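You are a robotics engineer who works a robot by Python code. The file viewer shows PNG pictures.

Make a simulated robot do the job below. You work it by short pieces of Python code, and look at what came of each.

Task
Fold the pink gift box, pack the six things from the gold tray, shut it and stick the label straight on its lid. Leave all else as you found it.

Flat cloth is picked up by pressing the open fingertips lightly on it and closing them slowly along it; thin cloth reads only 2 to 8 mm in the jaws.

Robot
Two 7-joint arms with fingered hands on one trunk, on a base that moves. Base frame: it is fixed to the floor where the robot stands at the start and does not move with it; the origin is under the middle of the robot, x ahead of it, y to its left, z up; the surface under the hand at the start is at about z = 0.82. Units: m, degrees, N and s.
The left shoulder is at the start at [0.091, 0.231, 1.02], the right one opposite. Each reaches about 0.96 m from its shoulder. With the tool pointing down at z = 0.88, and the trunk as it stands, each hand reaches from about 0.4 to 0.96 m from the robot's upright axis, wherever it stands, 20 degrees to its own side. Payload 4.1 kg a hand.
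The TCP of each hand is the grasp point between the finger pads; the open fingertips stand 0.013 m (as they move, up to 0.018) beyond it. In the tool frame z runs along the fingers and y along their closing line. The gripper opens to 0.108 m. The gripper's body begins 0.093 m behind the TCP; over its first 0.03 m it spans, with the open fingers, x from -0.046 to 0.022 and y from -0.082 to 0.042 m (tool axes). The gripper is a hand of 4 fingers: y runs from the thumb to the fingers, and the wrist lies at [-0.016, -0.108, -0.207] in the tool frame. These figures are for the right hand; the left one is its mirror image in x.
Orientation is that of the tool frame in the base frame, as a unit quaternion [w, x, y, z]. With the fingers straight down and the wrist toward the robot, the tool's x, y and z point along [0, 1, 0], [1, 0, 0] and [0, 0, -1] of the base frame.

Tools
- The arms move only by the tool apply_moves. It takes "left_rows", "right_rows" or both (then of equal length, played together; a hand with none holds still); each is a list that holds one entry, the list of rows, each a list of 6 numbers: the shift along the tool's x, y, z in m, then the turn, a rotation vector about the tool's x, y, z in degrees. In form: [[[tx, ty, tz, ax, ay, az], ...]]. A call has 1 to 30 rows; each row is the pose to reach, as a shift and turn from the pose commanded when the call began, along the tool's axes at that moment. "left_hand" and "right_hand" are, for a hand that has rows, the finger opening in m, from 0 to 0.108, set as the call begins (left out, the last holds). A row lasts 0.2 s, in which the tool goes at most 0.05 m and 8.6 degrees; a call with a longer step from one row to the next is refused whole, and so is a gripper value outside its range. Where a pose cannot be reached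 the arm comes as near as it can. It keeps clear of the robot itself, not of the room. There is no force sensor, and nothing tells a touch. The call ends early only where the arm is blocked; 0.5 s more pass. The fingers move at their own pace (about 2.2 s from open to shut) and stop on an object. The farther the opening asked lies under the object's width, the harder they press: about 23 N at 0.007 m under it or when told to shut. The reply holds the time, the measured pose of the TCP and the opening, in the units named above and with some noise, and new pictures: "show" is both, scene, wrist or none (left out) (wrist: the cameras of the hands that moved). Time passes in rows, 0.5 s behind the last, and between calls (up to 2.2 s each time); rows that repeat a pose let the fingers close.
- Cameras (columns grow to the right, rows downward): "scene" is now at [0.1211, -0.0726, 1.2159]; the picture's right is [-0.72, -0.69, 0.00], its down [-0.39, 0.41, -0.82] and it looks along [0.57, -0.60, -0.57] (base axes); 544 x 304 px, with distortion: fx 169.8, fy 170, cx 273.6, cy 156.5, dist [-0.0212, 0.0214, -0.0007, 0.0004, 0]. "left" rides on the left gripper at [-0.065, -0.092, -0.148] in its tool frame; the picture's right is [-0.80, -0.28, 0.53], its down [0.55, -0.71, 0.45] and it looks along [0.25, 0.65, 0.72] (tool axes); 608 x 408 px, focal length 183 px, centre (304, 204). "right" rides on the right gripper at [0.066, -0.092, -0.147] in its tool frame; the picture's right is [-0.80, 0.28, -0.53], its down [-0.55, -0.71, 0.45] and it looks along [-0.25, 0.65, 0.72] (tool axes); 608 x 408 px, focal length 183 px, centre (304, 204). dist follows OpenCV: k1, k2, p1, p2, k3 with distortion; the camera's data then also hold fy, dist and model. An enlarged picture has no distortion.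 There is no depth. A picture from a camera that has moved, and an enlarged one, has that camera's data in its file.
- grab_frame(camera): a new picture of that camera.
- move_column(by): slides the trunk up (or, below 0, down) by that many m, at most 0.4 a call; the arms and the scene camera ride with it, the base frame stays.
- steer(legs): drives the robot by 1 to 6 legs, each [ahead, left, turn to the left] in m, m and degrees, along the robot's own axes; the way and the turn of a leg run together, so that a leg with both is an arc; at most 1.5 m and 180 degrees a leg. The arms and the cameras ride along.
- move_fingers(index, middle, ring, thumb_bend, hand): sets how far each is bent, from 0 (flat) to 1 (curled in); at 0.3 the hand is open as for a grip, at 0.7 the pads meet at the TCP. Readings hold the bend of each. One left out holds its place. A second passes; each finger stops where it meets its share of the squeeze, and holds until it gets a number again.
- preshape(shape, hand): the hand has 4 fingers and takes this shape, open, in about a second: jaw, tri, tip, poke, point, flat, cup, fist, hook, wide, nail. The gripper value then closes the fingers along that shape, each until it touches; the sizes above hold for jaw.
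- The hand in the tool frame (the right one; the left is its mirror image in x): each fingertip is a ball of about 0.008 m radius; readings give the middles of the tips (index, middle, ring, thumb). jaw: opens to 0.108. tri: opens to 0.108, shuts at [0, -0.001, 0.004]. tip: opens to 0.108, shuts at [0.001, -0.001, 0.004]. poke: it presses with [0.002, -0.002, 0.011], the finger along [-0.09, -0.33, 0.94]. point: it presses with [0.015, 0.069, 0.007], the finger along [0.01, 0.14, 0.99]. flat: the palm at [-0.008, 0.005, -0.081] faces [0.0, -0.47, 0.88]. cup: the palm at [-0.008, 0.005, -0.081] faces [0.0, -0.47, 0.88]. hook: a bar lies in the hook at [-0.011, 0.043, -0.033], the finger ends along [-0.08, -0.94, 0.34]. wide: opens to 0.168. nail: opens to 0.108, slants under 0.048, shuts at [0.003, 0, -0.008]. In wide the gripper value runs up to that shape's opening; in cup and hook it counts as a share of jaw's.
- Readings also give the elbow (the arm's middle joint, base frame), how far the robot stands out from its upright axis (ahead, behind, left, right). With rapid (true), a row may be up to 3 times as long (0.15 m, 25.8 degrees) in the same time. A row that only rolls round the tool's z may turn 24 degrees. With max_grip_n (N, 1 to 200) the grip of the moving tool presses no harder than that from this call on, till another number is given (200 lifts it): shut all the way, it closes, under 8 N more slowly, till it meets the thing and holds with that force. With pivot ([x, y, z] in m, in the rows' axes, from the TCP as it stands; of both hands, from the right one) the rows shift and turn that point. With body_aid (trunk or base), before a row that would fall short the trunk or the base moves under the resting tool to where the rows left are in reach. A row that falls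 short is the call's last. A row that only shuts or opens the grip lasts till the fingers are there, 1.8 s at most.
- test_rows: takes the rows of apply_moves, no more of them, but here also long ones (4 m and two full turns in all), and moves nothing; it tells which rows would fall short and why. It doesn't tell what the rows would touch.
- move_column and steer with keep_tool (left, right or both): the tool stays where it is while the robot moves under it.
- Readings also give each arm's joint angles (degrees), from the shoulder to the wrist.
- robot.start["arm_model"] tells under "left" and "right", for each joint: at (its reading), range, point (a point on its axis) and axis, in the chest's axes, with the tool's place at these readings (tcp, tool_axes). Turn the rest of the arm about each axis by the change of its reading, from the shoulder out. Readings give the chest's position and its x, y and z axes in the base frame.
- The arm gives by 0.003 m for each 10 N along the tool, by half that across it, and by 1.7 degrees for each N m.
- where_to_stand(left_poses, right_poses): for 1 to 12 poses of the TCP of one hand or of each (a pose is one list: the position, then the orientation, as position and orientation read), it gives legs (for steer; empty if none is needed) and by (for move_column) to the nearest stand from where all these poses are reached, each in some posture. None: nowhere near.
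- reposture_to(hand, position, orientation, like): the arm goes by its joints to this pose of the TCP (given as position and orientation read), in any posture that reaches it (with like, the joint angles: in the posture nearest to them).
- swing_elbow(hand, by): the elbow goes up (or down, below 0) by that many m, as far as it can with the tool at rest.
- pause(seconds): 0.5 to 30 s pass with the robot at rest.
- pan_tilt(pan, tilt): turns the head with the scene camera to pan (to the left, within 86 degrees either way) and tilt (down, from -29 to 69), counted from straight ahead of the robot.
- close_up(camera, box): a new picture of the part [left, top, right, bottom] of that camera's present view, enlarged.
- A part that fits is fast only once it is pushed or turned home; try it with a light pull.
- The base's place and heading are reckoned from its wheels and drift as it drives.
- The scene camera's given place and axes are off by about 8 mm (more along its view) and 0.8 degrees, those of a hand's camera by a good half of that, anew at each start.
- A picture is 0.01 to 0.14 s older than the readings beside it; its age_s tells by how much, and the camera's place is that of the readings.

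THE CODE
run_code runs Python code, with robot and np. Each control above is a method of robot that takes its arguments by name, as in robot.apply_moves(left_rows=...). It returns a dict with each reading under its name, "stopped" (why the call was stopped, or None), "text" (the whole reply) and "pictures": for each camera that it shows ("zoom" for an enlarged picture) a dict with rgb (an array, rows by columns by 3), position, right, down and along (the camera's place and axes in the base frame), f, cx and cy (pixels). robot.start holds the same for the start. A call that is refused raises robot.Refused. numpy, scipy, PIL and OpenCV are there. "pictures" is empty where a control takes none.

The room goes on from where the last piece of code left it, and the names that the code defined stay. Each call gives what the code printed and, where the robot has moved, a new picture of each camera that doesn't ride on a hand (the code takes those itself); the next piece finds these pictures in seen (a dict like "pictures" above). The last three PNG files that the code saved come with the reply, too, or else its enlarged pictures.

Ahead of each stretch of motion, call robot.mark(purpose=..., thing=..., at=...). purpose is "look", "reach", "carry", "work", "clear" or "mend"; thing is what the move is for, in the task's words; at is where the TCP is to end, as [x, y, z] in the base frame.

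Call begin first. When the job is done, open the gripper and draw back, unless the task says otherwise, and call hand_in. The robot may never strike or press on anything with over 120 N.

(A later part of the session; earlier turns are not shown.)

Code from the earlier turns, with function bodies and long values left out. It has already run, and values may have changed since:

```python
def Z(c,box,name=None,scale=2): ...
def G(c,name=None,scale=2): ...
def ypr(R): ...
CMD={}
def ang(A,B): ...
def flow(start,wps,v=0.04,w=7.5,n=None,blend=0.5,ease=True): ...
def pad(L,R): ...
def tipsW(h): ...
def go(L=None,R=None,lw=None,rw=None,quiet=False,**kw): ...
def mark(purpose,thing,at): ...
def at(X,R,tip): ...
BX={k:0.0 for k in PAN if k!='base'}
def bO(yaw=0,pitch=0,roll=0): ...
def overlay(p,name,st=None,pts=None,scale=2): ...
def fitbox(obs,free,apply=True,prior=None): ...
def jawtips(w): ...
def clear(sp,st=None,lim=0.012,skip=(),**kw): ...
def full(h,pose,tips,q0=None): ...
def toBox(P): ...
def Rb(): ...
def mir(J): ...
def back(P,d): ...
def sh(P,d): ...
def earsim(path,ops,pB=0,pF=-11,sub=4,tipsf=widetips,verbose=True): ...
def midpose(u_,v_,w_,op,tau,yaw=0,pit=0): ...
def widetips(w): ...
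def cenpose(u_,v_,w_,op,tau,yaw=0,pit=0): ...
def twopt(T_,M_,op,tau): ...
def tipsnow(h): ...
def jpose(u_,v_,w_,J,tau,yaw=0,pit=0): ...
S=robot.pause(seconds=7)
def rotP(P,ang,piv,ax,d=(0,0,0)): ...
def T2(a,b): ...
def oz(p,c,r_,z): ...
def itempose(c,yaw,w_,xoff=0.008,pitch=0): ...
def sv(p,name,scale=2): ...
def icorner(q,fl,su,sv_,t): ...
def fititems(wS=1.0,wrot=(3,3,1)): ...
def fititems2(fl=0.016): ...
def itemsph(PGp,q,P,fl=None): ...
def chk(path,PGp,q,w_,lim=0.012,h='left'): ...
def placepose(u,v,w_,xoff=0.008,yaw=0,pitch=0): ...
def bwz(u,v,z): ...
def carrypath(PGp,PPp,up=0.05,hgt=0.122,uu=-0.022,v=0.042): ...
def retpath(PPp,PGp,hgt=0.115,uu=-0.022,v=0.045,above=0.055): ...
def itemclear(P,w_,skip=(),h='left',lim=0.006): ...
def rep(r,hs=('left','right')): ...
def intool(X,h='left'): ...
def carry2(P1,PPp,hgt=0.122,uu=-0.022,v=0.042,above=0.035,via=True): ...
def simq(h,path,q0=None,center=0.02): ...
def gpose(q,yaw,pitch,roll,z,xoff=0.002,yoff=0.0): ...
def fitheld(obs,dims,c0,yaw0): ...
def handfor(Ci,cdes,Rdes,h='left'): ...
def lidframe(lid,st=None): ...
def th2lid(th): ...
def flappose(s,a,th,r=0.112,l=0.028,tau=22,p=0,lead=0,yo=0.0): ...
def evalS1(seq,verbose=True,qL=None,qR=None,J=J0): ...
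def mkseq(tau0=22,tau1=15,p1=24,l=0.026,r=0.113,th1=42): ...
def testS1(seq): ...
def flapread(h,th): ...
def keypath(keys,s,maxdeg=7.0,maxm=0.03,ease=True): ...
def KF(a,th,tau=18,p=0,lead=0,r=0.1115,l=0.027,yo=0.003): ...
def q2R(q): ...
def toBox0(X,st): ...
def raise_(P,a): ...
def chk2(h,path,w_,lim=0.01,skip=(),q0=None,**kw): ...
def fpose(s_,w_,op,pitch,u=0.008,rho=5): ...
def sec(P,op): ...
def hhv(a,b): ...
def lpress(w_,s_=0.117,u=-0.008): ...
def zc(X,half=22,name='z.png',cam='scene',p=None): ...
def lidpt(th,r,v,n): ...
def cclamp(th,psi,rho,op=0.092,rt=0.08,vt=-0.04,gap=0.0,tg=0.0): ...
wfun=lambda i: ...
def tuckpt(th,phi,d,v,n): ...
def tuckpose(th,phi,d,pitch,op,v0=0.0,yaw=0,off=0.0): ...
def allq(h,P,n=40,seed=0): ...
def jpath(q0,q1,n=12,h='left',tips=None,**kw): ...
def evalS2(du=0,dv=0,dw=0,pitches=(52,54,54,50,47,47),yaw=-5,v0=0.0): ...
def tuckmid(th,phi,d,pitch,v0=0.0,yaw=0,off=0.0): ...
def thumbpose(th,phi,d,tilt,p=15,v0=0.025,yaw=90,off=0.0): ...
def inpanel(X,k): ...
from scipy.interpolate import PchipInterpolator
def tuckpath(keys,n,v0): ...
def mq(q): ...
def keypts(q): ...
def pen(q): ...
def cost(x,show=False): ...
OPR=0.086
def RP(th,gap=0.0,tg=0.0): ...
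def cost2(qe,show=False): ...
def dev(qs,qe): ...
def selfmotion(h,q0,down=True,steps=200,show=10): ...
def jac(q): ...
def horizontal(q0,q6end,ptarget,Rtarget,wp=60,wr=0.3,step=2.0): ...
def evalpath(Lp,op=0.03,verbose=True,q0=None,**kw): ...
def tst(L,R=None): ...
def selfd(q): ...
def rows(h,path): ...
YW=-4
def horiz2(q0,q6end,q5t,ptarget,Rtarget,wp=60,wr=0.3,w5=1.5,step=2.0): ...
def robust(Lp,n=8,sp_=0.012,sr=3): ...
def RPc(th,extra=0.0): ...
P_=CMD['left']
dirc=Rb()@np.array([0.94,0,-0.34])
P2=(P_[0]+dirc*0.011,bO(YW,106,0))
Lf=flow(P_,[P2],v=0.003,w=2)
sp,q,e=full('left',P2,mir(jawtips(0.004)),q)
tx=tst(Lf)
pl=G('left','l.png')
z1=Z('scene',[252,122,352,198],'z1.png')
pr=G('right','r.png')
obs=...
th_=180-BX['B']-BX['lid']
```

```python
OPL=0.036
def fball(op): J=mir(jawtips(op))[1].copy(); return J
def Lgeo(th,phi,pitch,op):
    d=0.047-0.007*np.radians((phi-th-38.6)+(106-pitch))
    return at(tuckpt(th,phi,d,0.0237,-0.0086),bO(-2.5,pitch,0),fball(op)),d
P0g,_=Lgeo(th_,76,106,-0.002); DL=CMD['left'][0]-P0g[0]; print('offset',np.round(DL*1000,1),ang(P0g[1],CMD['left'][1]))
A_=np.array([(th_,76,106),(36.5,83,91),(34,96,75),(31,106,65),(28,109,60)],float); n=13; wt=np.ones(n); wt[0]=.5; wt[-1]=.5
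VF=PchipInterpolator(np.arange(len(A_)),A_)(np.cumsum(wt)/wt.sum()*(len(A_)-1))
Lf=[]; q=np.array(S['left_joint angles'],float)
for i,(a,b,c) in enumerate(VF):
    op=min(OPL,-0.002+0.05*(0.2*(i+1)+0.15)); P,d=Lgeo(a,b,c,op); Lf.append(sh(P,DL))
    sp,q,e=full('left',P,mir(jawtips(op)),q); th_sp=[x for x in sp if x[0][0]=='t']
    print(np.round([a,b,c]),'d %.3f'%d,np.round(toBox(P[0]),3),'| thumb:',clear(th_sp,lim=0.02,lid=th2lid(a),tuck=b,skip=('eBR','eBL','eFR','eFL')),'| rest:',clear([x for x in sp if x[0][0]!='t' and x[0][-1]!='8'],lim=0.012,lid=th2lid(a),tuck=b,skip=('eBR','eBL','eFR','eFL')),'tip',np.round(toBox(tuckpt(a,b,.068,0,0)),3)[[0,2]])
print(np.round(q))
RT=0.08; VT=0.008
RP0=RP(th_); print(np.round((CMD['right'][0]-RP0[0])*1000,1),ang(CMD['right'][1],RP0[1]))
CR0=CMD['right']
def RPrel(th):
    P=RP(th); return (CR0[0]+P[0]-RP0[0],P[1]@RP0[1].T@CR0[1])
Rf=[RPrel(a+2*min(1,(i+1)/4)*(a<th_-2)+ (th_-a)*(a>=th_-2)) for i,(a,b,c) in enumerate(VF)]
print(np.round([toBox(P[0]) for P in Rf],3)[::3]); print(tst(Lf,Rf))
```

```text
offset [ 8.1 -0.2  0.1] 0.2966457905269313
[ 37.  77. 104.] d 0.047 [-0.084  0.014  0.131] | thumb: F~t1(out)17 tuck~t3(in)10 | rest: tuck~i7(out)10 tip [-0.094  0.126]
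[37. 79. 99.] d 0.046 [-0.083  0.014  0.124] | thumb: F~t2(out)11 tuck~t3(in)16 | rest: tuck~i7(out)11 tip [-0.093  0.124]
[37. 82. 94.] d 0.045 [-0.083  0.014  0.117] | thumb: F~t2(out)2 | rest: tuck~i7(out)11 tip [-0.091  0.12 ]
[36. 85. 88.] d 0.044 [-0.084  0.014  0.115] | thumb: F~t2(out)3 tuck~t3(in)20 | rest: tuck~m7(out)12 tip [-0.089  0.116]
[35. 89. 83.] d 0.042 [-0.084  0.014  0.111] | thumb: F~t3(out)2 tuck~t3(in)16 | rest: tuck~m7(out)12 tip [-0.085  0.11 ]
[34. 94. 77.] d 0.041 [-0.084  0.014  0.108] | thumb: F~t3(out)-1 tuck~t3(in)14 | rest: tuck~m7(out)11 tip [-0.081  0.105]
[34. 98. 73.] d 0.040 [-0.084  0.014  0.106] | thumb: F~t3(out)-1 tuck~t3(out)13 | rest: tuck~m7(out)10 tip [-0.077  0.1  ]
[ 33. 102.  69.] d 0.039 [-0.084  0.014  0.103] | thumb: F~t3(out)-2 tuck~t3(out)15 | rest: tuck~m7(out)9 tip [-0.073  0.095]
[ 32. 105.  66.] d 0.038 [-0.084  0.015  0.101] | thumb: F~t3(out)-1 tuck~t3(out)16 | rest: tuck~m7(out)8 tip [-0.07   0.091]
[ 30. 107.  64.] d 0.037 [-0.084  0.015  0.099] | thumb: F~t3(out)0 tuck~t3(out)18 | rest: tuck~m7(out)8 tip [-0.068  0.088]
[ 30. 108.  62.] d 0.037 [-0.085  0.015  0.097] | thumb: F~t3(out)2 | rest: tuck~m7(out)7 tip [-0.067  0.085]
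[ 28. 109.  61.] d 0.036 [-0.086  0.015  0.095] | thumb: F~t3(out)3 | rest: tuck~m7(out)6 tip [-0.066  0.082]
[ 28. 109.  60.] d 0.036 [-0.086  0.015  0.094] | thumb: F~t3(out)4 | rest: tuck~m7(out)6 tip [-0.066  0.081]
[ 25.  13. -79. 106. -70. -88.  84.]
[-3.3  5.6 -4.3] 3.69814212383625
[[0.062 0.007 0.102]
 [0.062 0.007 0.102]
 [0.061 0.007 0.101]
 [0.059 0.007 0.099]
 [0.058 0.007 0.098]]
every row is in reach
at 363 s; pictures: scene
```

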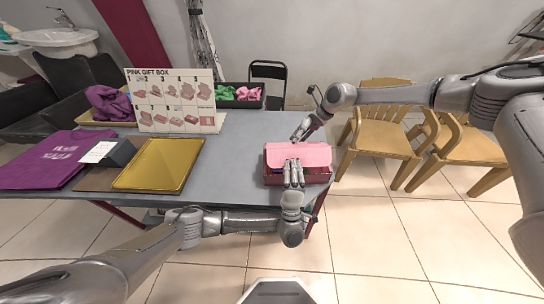

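```python
OPL=0.033
A_=np.array([(th_,76,106),(37.2,78,85),(36,87,66),(32.5,101,55),(28,109,52)],float); n=14; wt=np.ones(n); wt[0]=.5; wt[-1]=.5
VF=PchipInterpolator(np.arange(len(A_)),A_)(np.cumsum(wt)/wt.sum()*(len(A_)-1))
Lf=[]; q=np.array(S['left_joint angles'],float)
for i,(a,b,c) in enumerate(VF):
    op=min(OPL,-0.002+0.05*(0.2*(i+1)+0.15)); P,d=Lgeo(a,b,c,op); Lf.append(sh(P,DL*(1-0.2*i/n)))
    sp,q,e=full('left',P,mir(jawtips(op)),q); th_sp=[x for x in sp if x[0][0]=='t']
    print(np.round([a,b,c]),'d %.3f'%d,np.round(toBox(P[0]),3),'| thumb:',clear(th_sp,lim=0.02,lid=th2lid(a),tuck=b,skip=('eBR','eBL','eFR','eFL')),'| rest:',clear([x for x in sp if x[0][0]!='t' and x[0][-1]!='8'],lim=0.012,lid=th2lid(a),tuck=b,skip=('eBR','eBL','eFR','eFL')),'tip',np.round(toBox(tuckpt(a,b,.068,0,0)),3)[[0,2]])
print(np.round(q),max(ang(a[1],b[1]) for a,b in zip([CMD['left']]+Lf,Lf)))
Rf=[RPrel(min(th_,a+2)) for i,(a,b,c) in enumerate(VF)]
print(tst(Lf,Rf))
```

```text
[ 37.  76. 103.] d 0.047 [-0.084  0.014  0.132] | thumb: F~t1(out)18 tuck~t3(in)10 | rest: tuck~i7(out)10 tip [-0.095  0.127]
[37. 77. 96.] d 0.046 [-0.085  0.014  0.127] | thumb: F~t2(out)14 tuck~t3(in)16 | rest: tuck~i7(out)11 tip [-0.094  0.127]
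[37. 77. 90.] d 0.045 [-0.086  0.014  0.123] | thumb: F~t2(out)11 | rest: tuck~i7(out)11 tip [-0.094  0.126]
[37. 78. 83.] d 0.044 [-0.088  0.014  0.123] | thumb: F~t2(out)15 tuck~t3(in)18 | rest: tuck~i7(out)11 tip [-0.093  0.124]
[37. 80. 77.] d 0.043 [-0.089  0.014  0.123] | thumb: F~t3(out)16 tuck~t3(in)15 | rest: tuck~m7(out)12 tip [-0.092  0.122]
[37. 84. 71.] d 0.042 [-0.09   0.014  0.122] | thumb: F~t3(out)16 tuck~t3(in)12 | rest: tuck~m7(out)11 tip [-0.089  0.118]
[36. 87. 66.] d 0.041 [-0.09   0.014  0.12 ] | thumb: F~t3(out)17 tuck~t3(in)11 | rest: tuck~m7(out)11 tip [-0.087  0.114]
[35. 91. 62.] d 0.039 [-0.09   0.015  0.118] | thumb: F~t3(out)16 tuck~t3(out)11 | rest: tuck~m7(out)10 tip [-0.083  0.109]
[34. 96. 58.] d 0.038 [-0.089  0.015  0.114] | thumb: F~t3(out)14 tuck~t3(out)13 | rest: tuck~m7(out)9 tip [-0.079  0.102]
[ 33. 100.  55.] d 0.037 [-0.088  0.015  0.111] | thumb: F~t3(out)12 tuck~t3(out)16 | rest: tuck~m7(out)7 tip [-0.075  0.097]
[ 32. 103.  54.] d 0.037 [-0.088  0.015  0.107] | thumb: F~t3(out)11 tuck~t3(out)18 | rest: tuck~m7(out)6 tip [-0.072  0.092]
[ 30. 106.  53.] d 0.036 [-0.088  0.015  0.104] | thumb: F~t3(out)9 | rest: tuck~m7(out)5 tip [-0.069  0.088]
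[ 29. 108.  52.] d 0.035 [-0.088  0.015  0.1  ] | thumb: F~t3(out)8 | rest: tuck~m7(out)5 tip [-0.067  0.083]
[ 28. 109.  52.] d 0.035 [-0.088  0.015  0.098] | thumb: F~t3(out)8 | rest: tuck~m7(out)4 tip [-0.066  0.081]
[ 24.  11. -76. 111. -63. -89.  76.] 6.584615384615383
every row is in reach
at 363 s; pictures: scene
```

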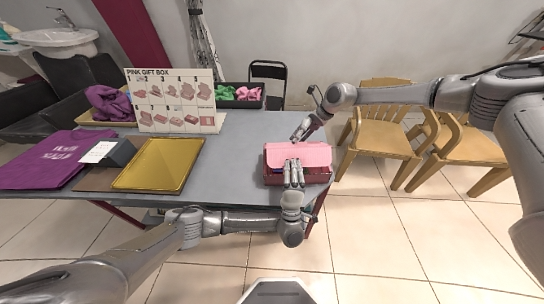

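```python
Lx=Lf[:12]; Rx_=Rf[:12]
mark('work',"tuck flap of the pink gift box's lid",Lx[-1][0])
go(L=Lx,R=Rx_,lw=OPL)
stt=dict(BX,lid=th2lid(VF[11][0]),tuck=VF[11][1])
pl=G('left','l.png'); z1=Z('scene',[252,122,352,198],'z1.png'); pr=G('right','r.png')
overlay(pl,'l.png',st=stt); overlay(z1,'z1.png',st=stt); overlay(pr,'r.png',st=stt)
```

```text
t 366.0 stopped None chest z 1.1909
  l [-0.111  -0.0758  0.1048] [-0.9 53.4 -0. ] err mm [-2.6 -0.6  0.7] deg 0.7 w 0.0337 wide [0.58, 0.58, 0.58, 0.57]
     tips [[-0.0077, 0.0242, 0.0044], [0.01, 0.0238, 0.0036], [0.0269, 0.0248, -0.0005], [0.0018, -0.0241, 0.0035]] q [25.8, 11.2, -76.4, 111.5, -62.6, -88.9, 76.8] elb [-0.36  0.26  0.03]
  r [ 0.0337 -0.0792  0.0994] [-33.5 -43.   28.9] err mm [ 2.1 -0.7  0.1] deg 0.4 w 0.0841 jaw [0.38, 0.38, 0.39, 0.39]
     tips [[0.0084, 0.0506, 0.0038], [-0.0096, 0.0508, 0.0052], [-0.0274, 0.051, 0.0006], [-0.0061, -0.0512, 0.0027]] q [84.3, 53.2, -100.2, 82.7, -60.1, 38.4, -117.8] elb [-0.19 -0.45  0.41]
at 366 s; pictures: scene, l.png, z1.png, r.png
```

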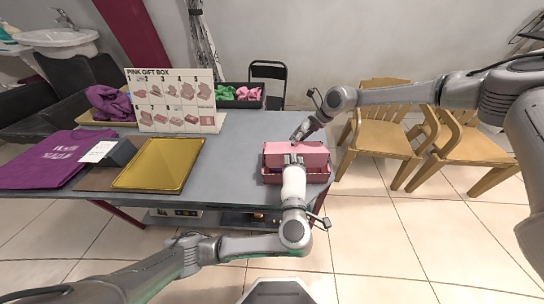

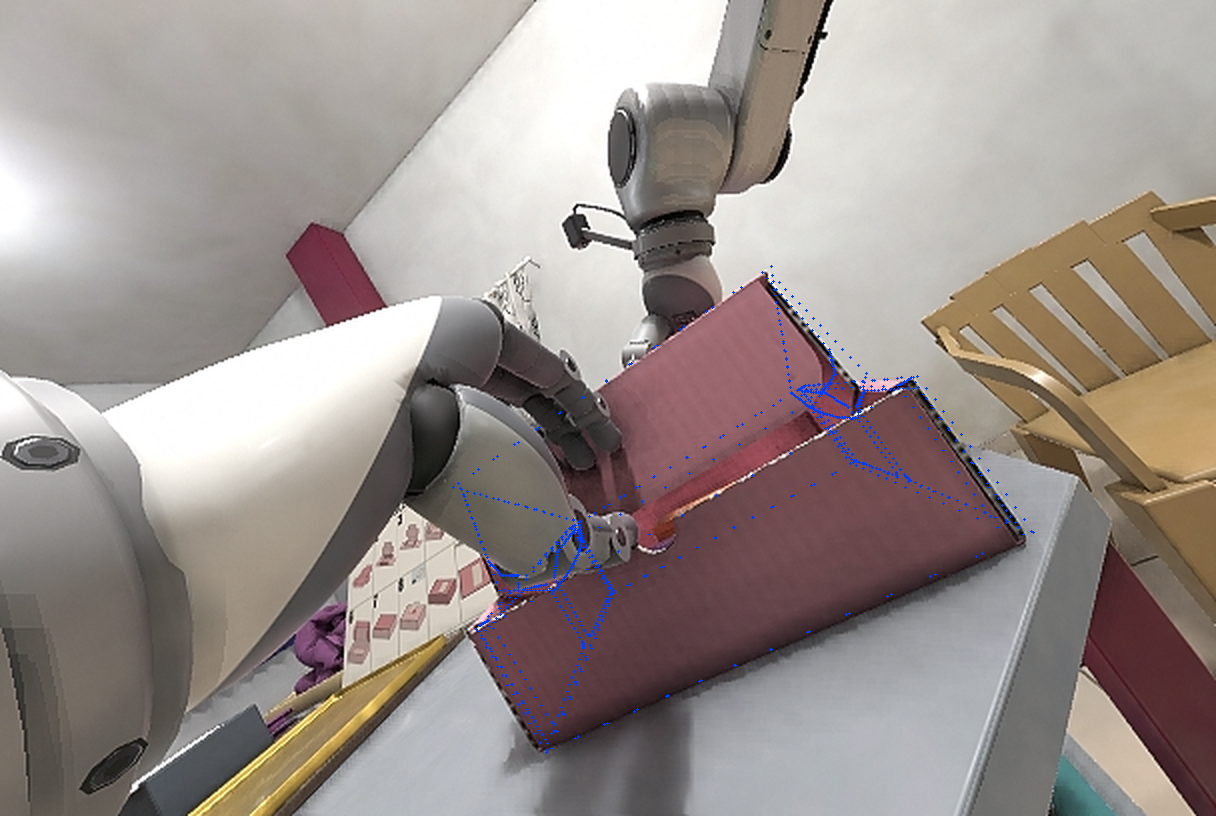

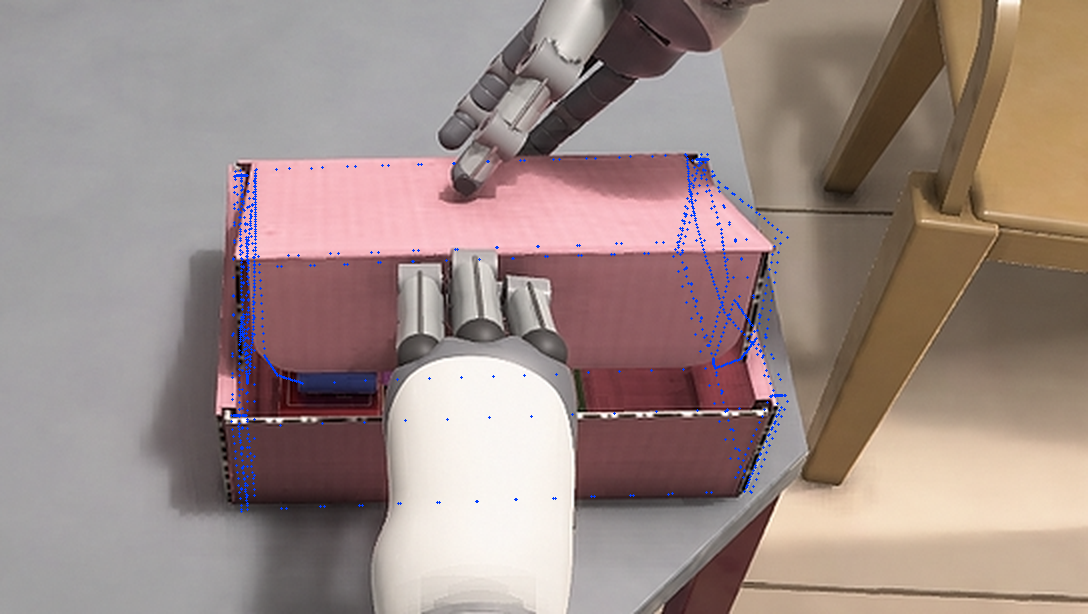

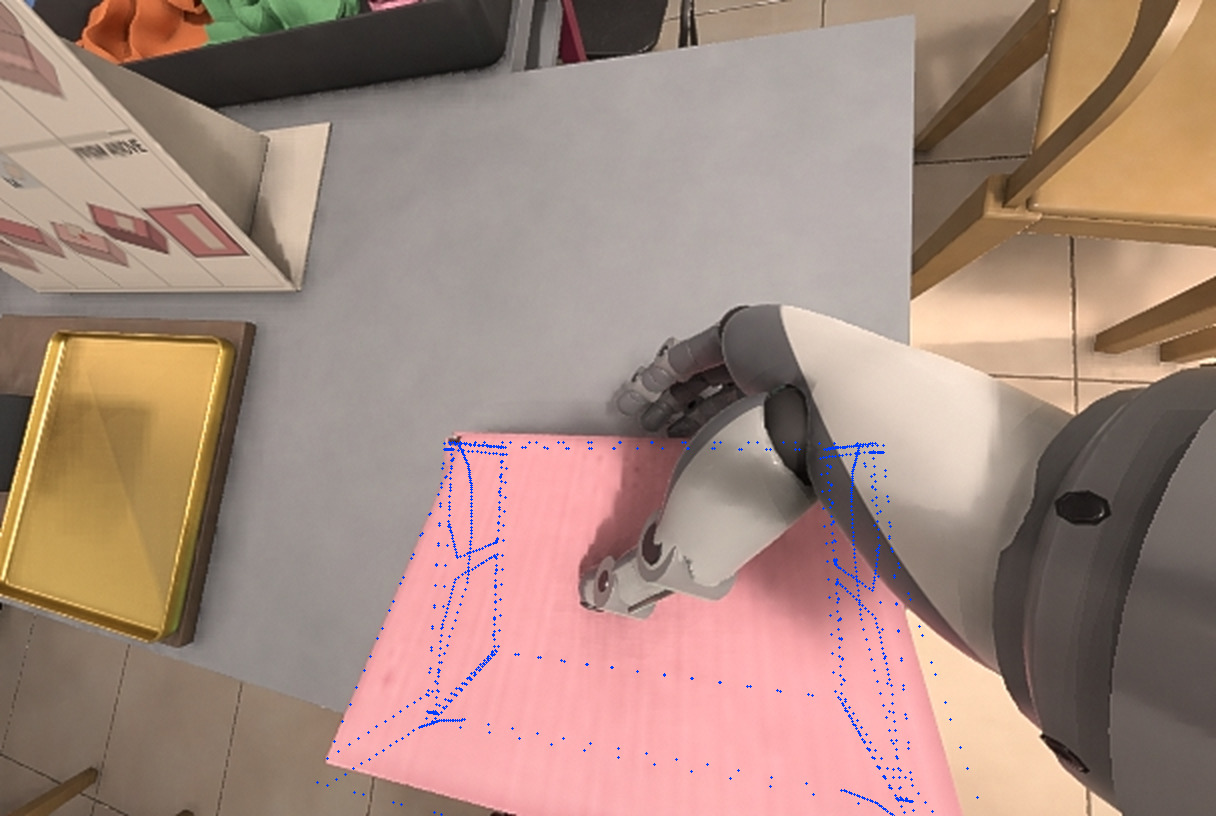

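```python
obs=[(pl,'lid',0.308,-0.113,765,274),(pl,'F',-0.1525,-0.121,912,384),(pl,'F',-0.1525,0.121,470,631),(pl,'F',-0.0795,0.121,541,749),(pl,'F',-0.0795,-0.121,1023,543),(pl,'tuck',0.376,-0.092,806,410),
(z1,'F',-0.1525,0.121,224,419),(z1,'F',-0.1525,-0.121,771,412),(z1,'F',-0.0795,0.121,231,502),(z1,'F',-0.0795,-0.121,740,494),(z1,'tuck',0.376,-0.092,703,367),(z1,'tuck',0.376,0.092,293,371),(z1,'lid',0.308,-0.113,773,249),(z1,'lid',0.308,0.113,235,256),(z1,'lid',0.153,0.113,251,160),(pr,'lid',0.153,0.113,457,433),(pr,'lid',0.308,0.113,328,763)]
BX['tuck']=106;BX['lid']=th2lid(30)
st=fitbox(obs,['x','y','yaw','lid','tuck']); th_=180-BX['B']-BX['lid']; ph_=BX['tuck']; print('theta',th_)
print('R thumb',inpanel(tipsW('right')[3],'lid'),'R fingers',[inpanel(x,'B') for x in tipsW('right')[:3]])
print([inpanel(x,'tuck')-[.308,0,0] for x in tipsW('left')])
print(np.round([toBox(x) for x in tipsW('left')],4),'tip',np.round(toBox(tuckpt(th_,ph_,.068,0,0)),4))
overlay(pl,'l.png')
```

```text
{'x': np.float64(-0.0266), 'y': np.float64(-0.0836), 'yaw': np.float64(0.3), 'lid': np.float64(62.7), 'tuck': np.float64(112.0)} res mm [0.9 3.1 2.8 2.9 2.4 2.5 0.9 0.6 2.6 3.  1.8 1.1 1.4 0.9 2.8 2.2 4.2]
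theta 28.941948289031146
R thumb [ 0.2346  0.0083 -0.0118] R fingers [array([ 0.149 ,  0.006 , -0.0216]), array([ 0.139 , -0.0061, -0.0127]), array([ 0.133 , -0.0222, -0.0061])]
[array([ 0.0302,  0.0002, -0.0089]), array([ 0.0301,  0.0179, -0.0094]), array([ 0.0272,  0.0348, -0.0121]), array([ 0.0717,  0.0102, -0.0333])]
[[-0.0665  0.0002  0.1216]
 [-0.0671  0.0179  0.1218]
 [-0.0694  0.0348  0.125 ]
 [-0.0958  0.0102  0.0834]] tip [-0.0623  0.      0.083 ]
at 366 s; pictures: l.png
```

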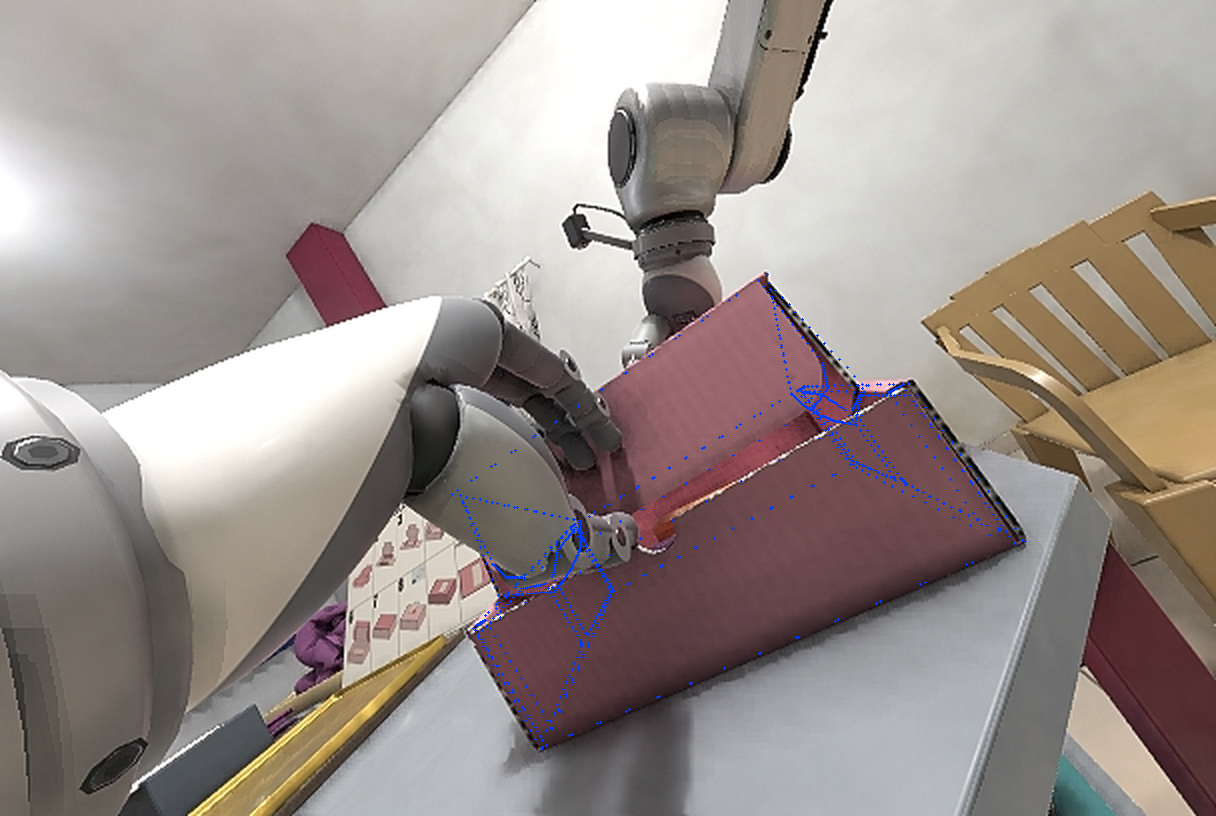

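```python
def Lg2(th,phi): return tuckpt(th,phi,0.030,0.018,-0.009)
CL0=CMD['left']; X0=Lg2(th_,ph_)
ths=[28,26,23.5,21,19,17.5]; phs=[111.5,110.5,109,107.5,106,104]
Lf=[(CL0[0]+Lg2(a,b)-X0,CL0[1]) for a,b in zip(ths,phs)]
Lend=(Lf[-1][0]+Rb()@np.array([-0.05,0.02,0.015]),CL0[1])
Lw=flow(Lf[-1],[sh(Lf[-1],Rb()@np.array([-0.025,0,0.004])),Lend],v=0.011,w=5)
RT=0.081; VT=0.008; CR0=CMD['right']; thR=th_+1.7; RP0=RP(thR)
def RPrel(th,gap=0):
    P=RP(th,gap=gap); return (CR0[0]+P[0]-RP0[0],P[1]@RP0[1].T@CR0[1])
thr=[a+1.0 for a in ths]+[17,15,12.5,9.5,6.5,3.5,1,-1,-2.3,-3]
gaps=[0]*6+list(np.linspace(0.001,0.007,10))
Rf=[RPrel(a,g) for a,g in zip(thr,gaps)]
LL=Lf+Lw; print(len(LL),len(Rf))
q=np.array(S['right_joint angles'],float)
for a,P in list(zip(thr,Rf))[::3]:
    sp,q,e=full('right',P,jawtips(OPR),q); print(a,np.round(toBox(P[0]),3),np.round(q),clear(sp,lim=0.008,lid=th2lid(a),tuck=95,skip=('eBR','eBL')),np.round(toBox(P[0]+P[1]@jawtips(OPR)[3]),4))
q=np.array(S['left_joint angles'],float)
for a,b,P in zip(ths,phs,Lf):
    sp,q,e=full('left',sh(P,Rb()@np.array([-0.0026,0,0.0007])),mir(jawtips(OPL)),q); print(a,clear(sp,lim=0.012,lid=th2lid(a),tuck=b,skip=('eBR','eBL','eFR','eFL')),np.round(toBox(tuckpt(a,b,.068,0,0)),3))
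print(tst(*pad(LL,Rf)))
```

```text
Traceback (most recent call last):
  File "code302", line 12, in <module>
    Rf=[RPrel(a,g) for a,g in zip(thr,gaps)]
        ~~~~~^^^^^
  File "code302", line 9, in RPrel
    P=RP(th,gap=gap); return (CR0[0]+P[0]-RP0[0],P[1]@RP0[1].T@CR0[1])
  File "code275", line 2, in RP
    def RP(th,gap=0.0,tg=0.0): return sh(cclamp(th,PSI,RHO,OPR,RT,VT,gap=gap,tg=tg)[0],Rb()@np.array([-0.0015,0,0.0008]))
                                      ~~^^^^^^^^^^^^^^^^^^^^^^^^^^^^^^^^^^^^^^^^^^^^^^^^^^^^^^^^^^^^^^^^^^^^^^^^^^^^^^^^^
  File "code109", line 2, in sh
    def sh(P,d): return (P[0]+np.array(d),P[1])
                         ~^^^
TypeError: 'NoneType' object is not subscriptable
at 366 s; pictures: none, as the robot has not moved
```

```python
gaps=[0]*6+list(np.linspace(0.0005,0.002,10))
Rf=[RPrel(a,g) for a,g in zip(thr,gaps)]
LL=Lf+Lw; print(len(LL),len(Rf))
q=np.array(S['right_joint angles'],float)
for a,P in list(zip(thr,Rf))[::3]:
    sp,q,e=full('right',P,jawtips(OPR),q); print(a,np.round(toBox(P[0]),3),ypr(P[1]),np.round(q),clear(sp,lim=0.008,lid=th2lid(a),tuck=95,skip=('eBR','eBL')),np.round(toBox(P[0]+P[1]@jawtips(OPR)[3]),4))
q=np.array(S['left_joint angles'],float)
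for a,b,P in zip(ths,phs,Lf):
    sp,q,e=full('left',sh(P,Rb()@np.array([-0.0026,0,0.0007])),mir(jawtips(OPL)),q); print(a,clear(sp,lim=0.012,lid=th2lid(a),tuck=b,skip=('eBR','eBL','eFR','eFL')),np.round(toBox(tuckpt(a,b,.068,0,0)),3))
print(tst(*pad(LL,Rf)))
```

```text
13 16
29.0 [0.057 0.005 0.098] [-33.2 -42.2  29.6] [  85.   54. -100.   84.  -61.   37. -117.] B~r8(out)-7 lid~t3(out)-1 [0.0132 0.0096 0.1234]
22.0 [0.054 0.005 0.094] [-30.5 -37.1  32.4] [  86.   55. -103.   88.  -67.   31. -113.] B~r8(out)-6 lid~t3(out)-1 [0.0075 0.0096 0.1151]
17 [0.052 0.005 0.091] [-28.2 -32.9  34.4] [  87.   56. -105.   91.  -72.   26. -108.] B~r8(out)-6 lid~t3(out)-1 [0.0041 0.0096 0.1088]
9.5 [0.049 0.005 0.086] [-24.9 -27.2  36.7] [  91.   55. -110.   94.  -83.   19.  -98.] B~r8(out)-5 lid~t3(out)-1 [0.     0.0096 0.0988]
1 [0.047 0.005 0.078] [-21.8 -22.1  38.5] [  95.   54. -115.   96. -101.   14.  -79.] B~r8(out)-4 lid~t3(out)0 [-0.0028  0.0096  0.0871]
-3 [0.047 0.005 0.074] [-20.5 -20.   39.1] [  93.   54. -112.   98. -111.   16.  -70.] B~r8(out)-4 lid~t3(out)0 [-0.0035  0.0096  0.0814]
28 F~t3(out)6 tuck~m8(out)-1 [-0.063  0.     0.081]
26 F~t3(out)7 tuck~m8(out)-1 [-0.064  0.     0.076]
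23.5 F~t3(out)9 tuck~m8(out)-1 [-0.066  0.     0.069]
21 F~t3(out)12 lid~m6(in)12 tuck~m8(out)-1 [-0.067  0.     0.063]
19 lid~m6(in)12 tuck~m8(out)-1 [-0.069  0.     0.058]
17.5 F~i8(in)10 lid~m6(in)12 tuck~m8(out)-1 [-0.07   0.     0.054]
every row is in reach
at 366 s; pictures: scene
```

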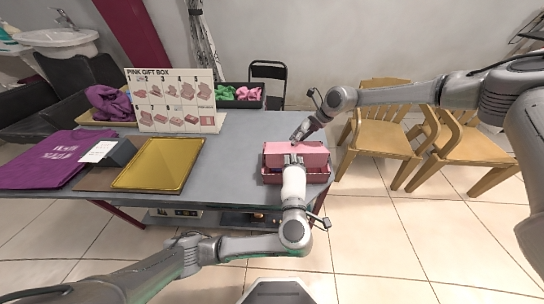

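```python
Rf2=[sh(P,Rb()@np.array([0.004*np.clip((i-5)/3,0,1),0,0])) for i,P in enumerate(Rf)]
mark('work',"lid of the pink gift box",Rf2[-1][0])
go(L=LL,R=Rf2)
stt=dict(BX,lid=th2lid(0),tuck=90)
pl=G('left','l.png'); z1=Z('scene',[252,122,352,198],'z1.png'); pr=G('right','r.png')
print(np.round([toBox(x) for x in tipsW('right')],4))
```

```text
t 370.1 stopped None chest z 1.191
  l [-0.1693 -0.0561  0.0885] [-0.8 53.  -0.1] err mm [-0.3 -0.6 -1.5] deg 0.2 w 0.0344 wide [0.57, 0.58, 0.58, 0.57]
     tips [[-0.0088, 0.0236, 0.0042], [0.01, 0.0238, 0.0036], [0.0269, 0.0248, -0.0005], [0.0018, -0.0241, 0.0035]] q [20.8, 13.7, -82.5, 116.2, -68.5, -92.6, 77.0] elb [-0.39  0.28  0.02]
  r [ 0.0254 -0.0794  0.0741] [-21.1 -21.   39. ] err mm [ 1.5 -0.9  0.5] deg 0.7 w 0.0868 jaw [0.38, 0.38, 0.39, 0.38]
     tips [[0.0082, 0.0504, 0.004], [-0.0099, 0.0508, 0.0048], [-0.0274, 0.051, 0.0006], [-0.0065, -0.0547, 0.0023]] q [92.3, 53.7, -112.2, 95.6, -105.2, 14.9, -76.7] elb [-0.19 -0.44  0.46]
[[ 0.1019  0.0059  0.0624]
 [ 0.097  -0.0067  0.0503]
 [ 0.0927 -0.0222  0.0422]
 [-0.0021  0.0079  0.0835]]
at 370 s; pictures: scene, l.png, z1.png, r.png
```

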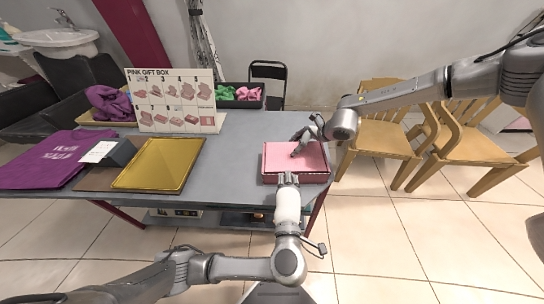

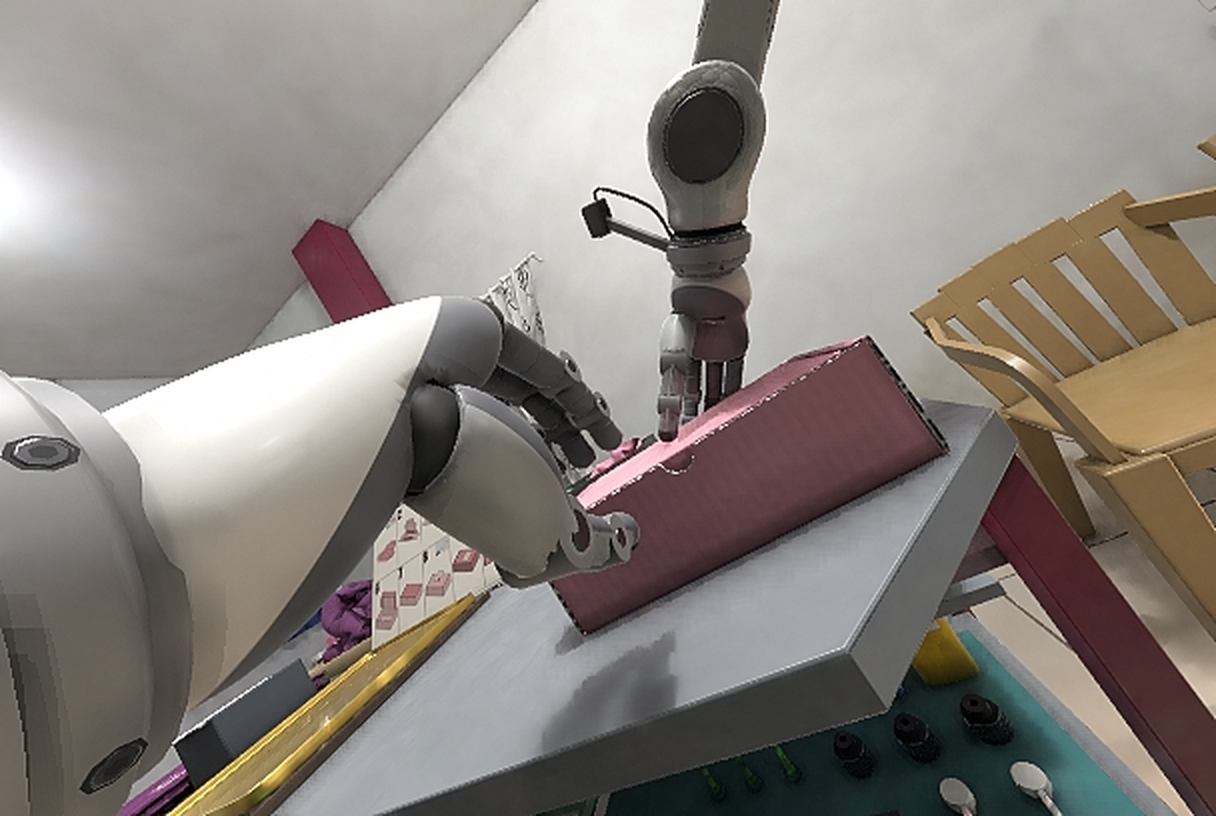

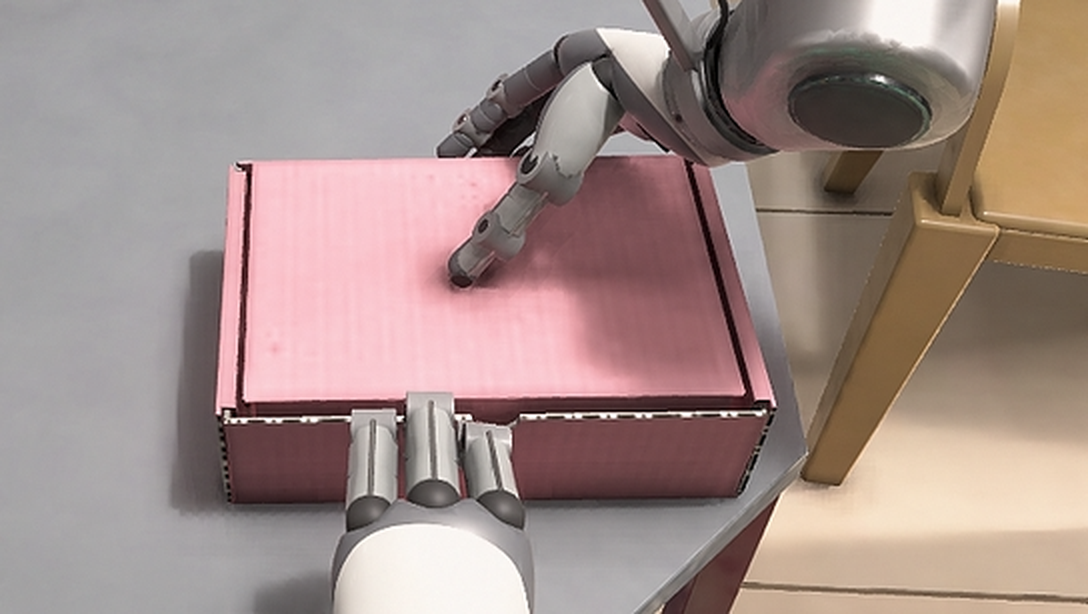

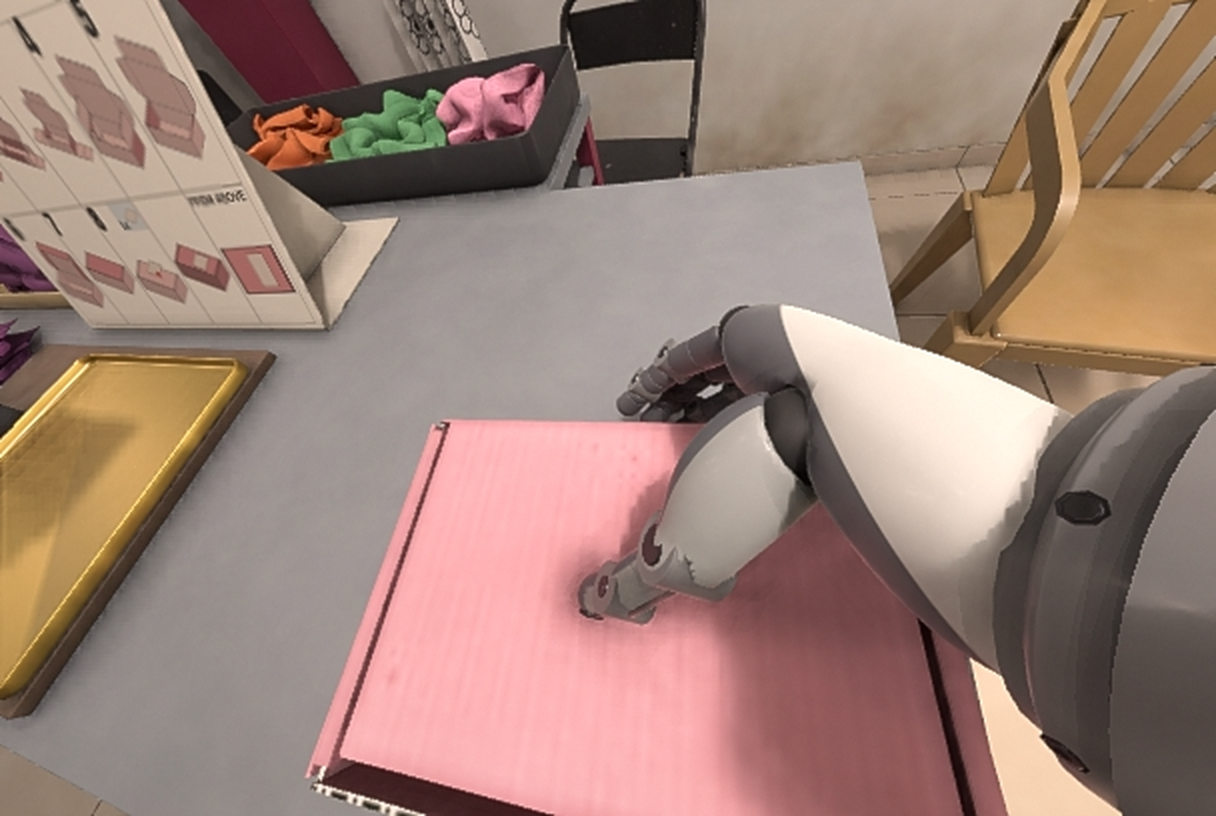

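```python
zl=Z('left',[360,140,480,240],'zl.png')
zr=Z('right',[130,320,250,405],'zr.png')
zc_=Z('scene',[120,62,222,140],'zc.png')
```

```text
at 370 s; pictures: zl.png, zr.png, zc.png
```

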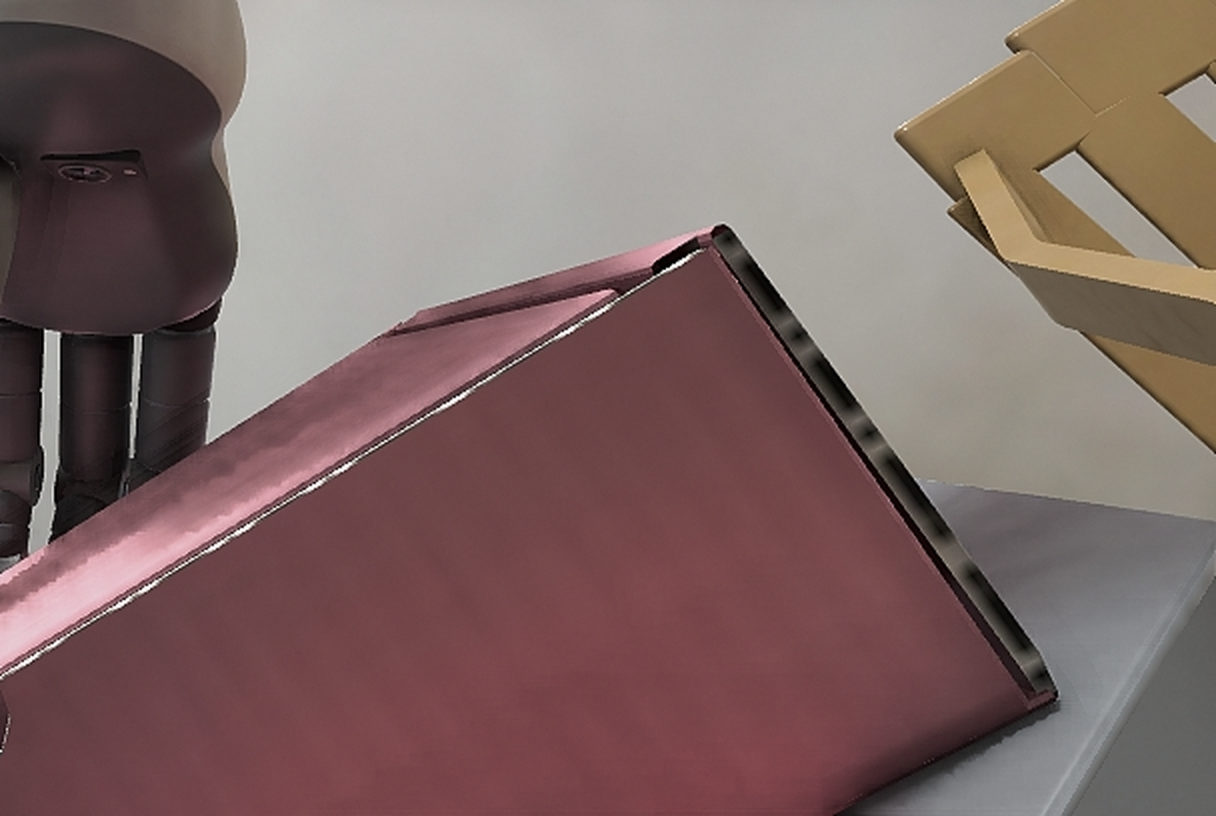

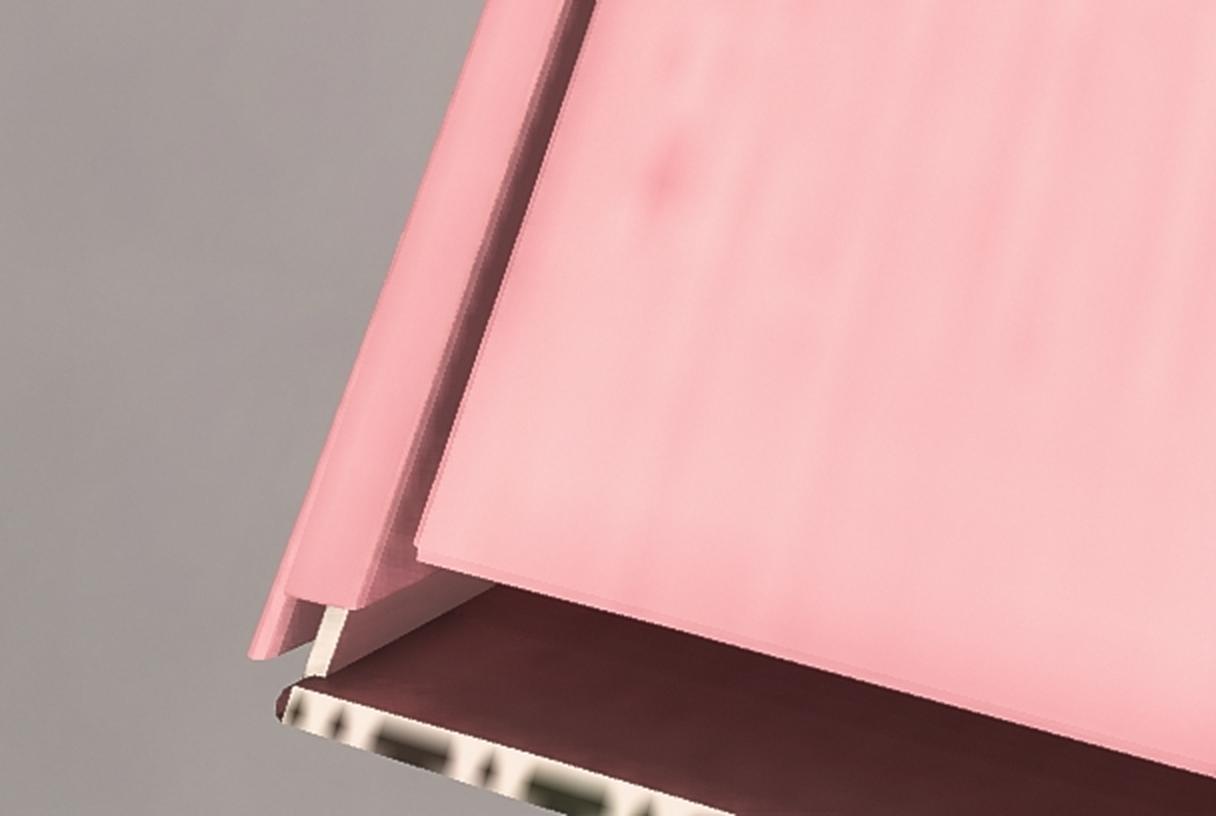

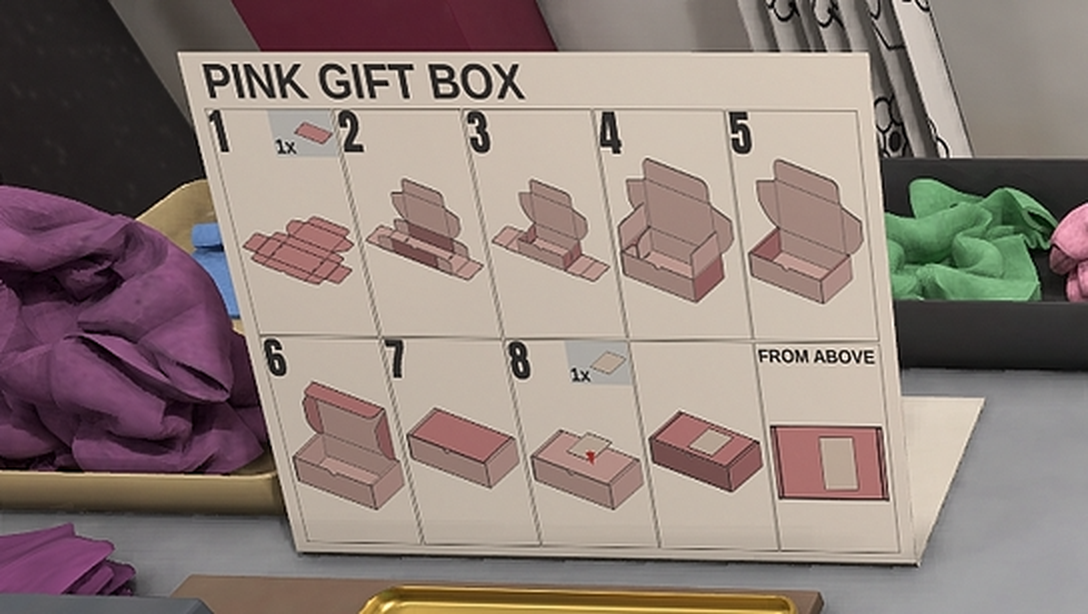

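```python
za=Z('scene',[193,108,217,130],'za.png')
zr2=Z('right',[100,112,160,154],'zr2.png')
zlab=Z('scene',[66,128,146,180],'zlab.png')
```

```text
at 370 s; pictures: za.png, zr2.png, zlab.png
```

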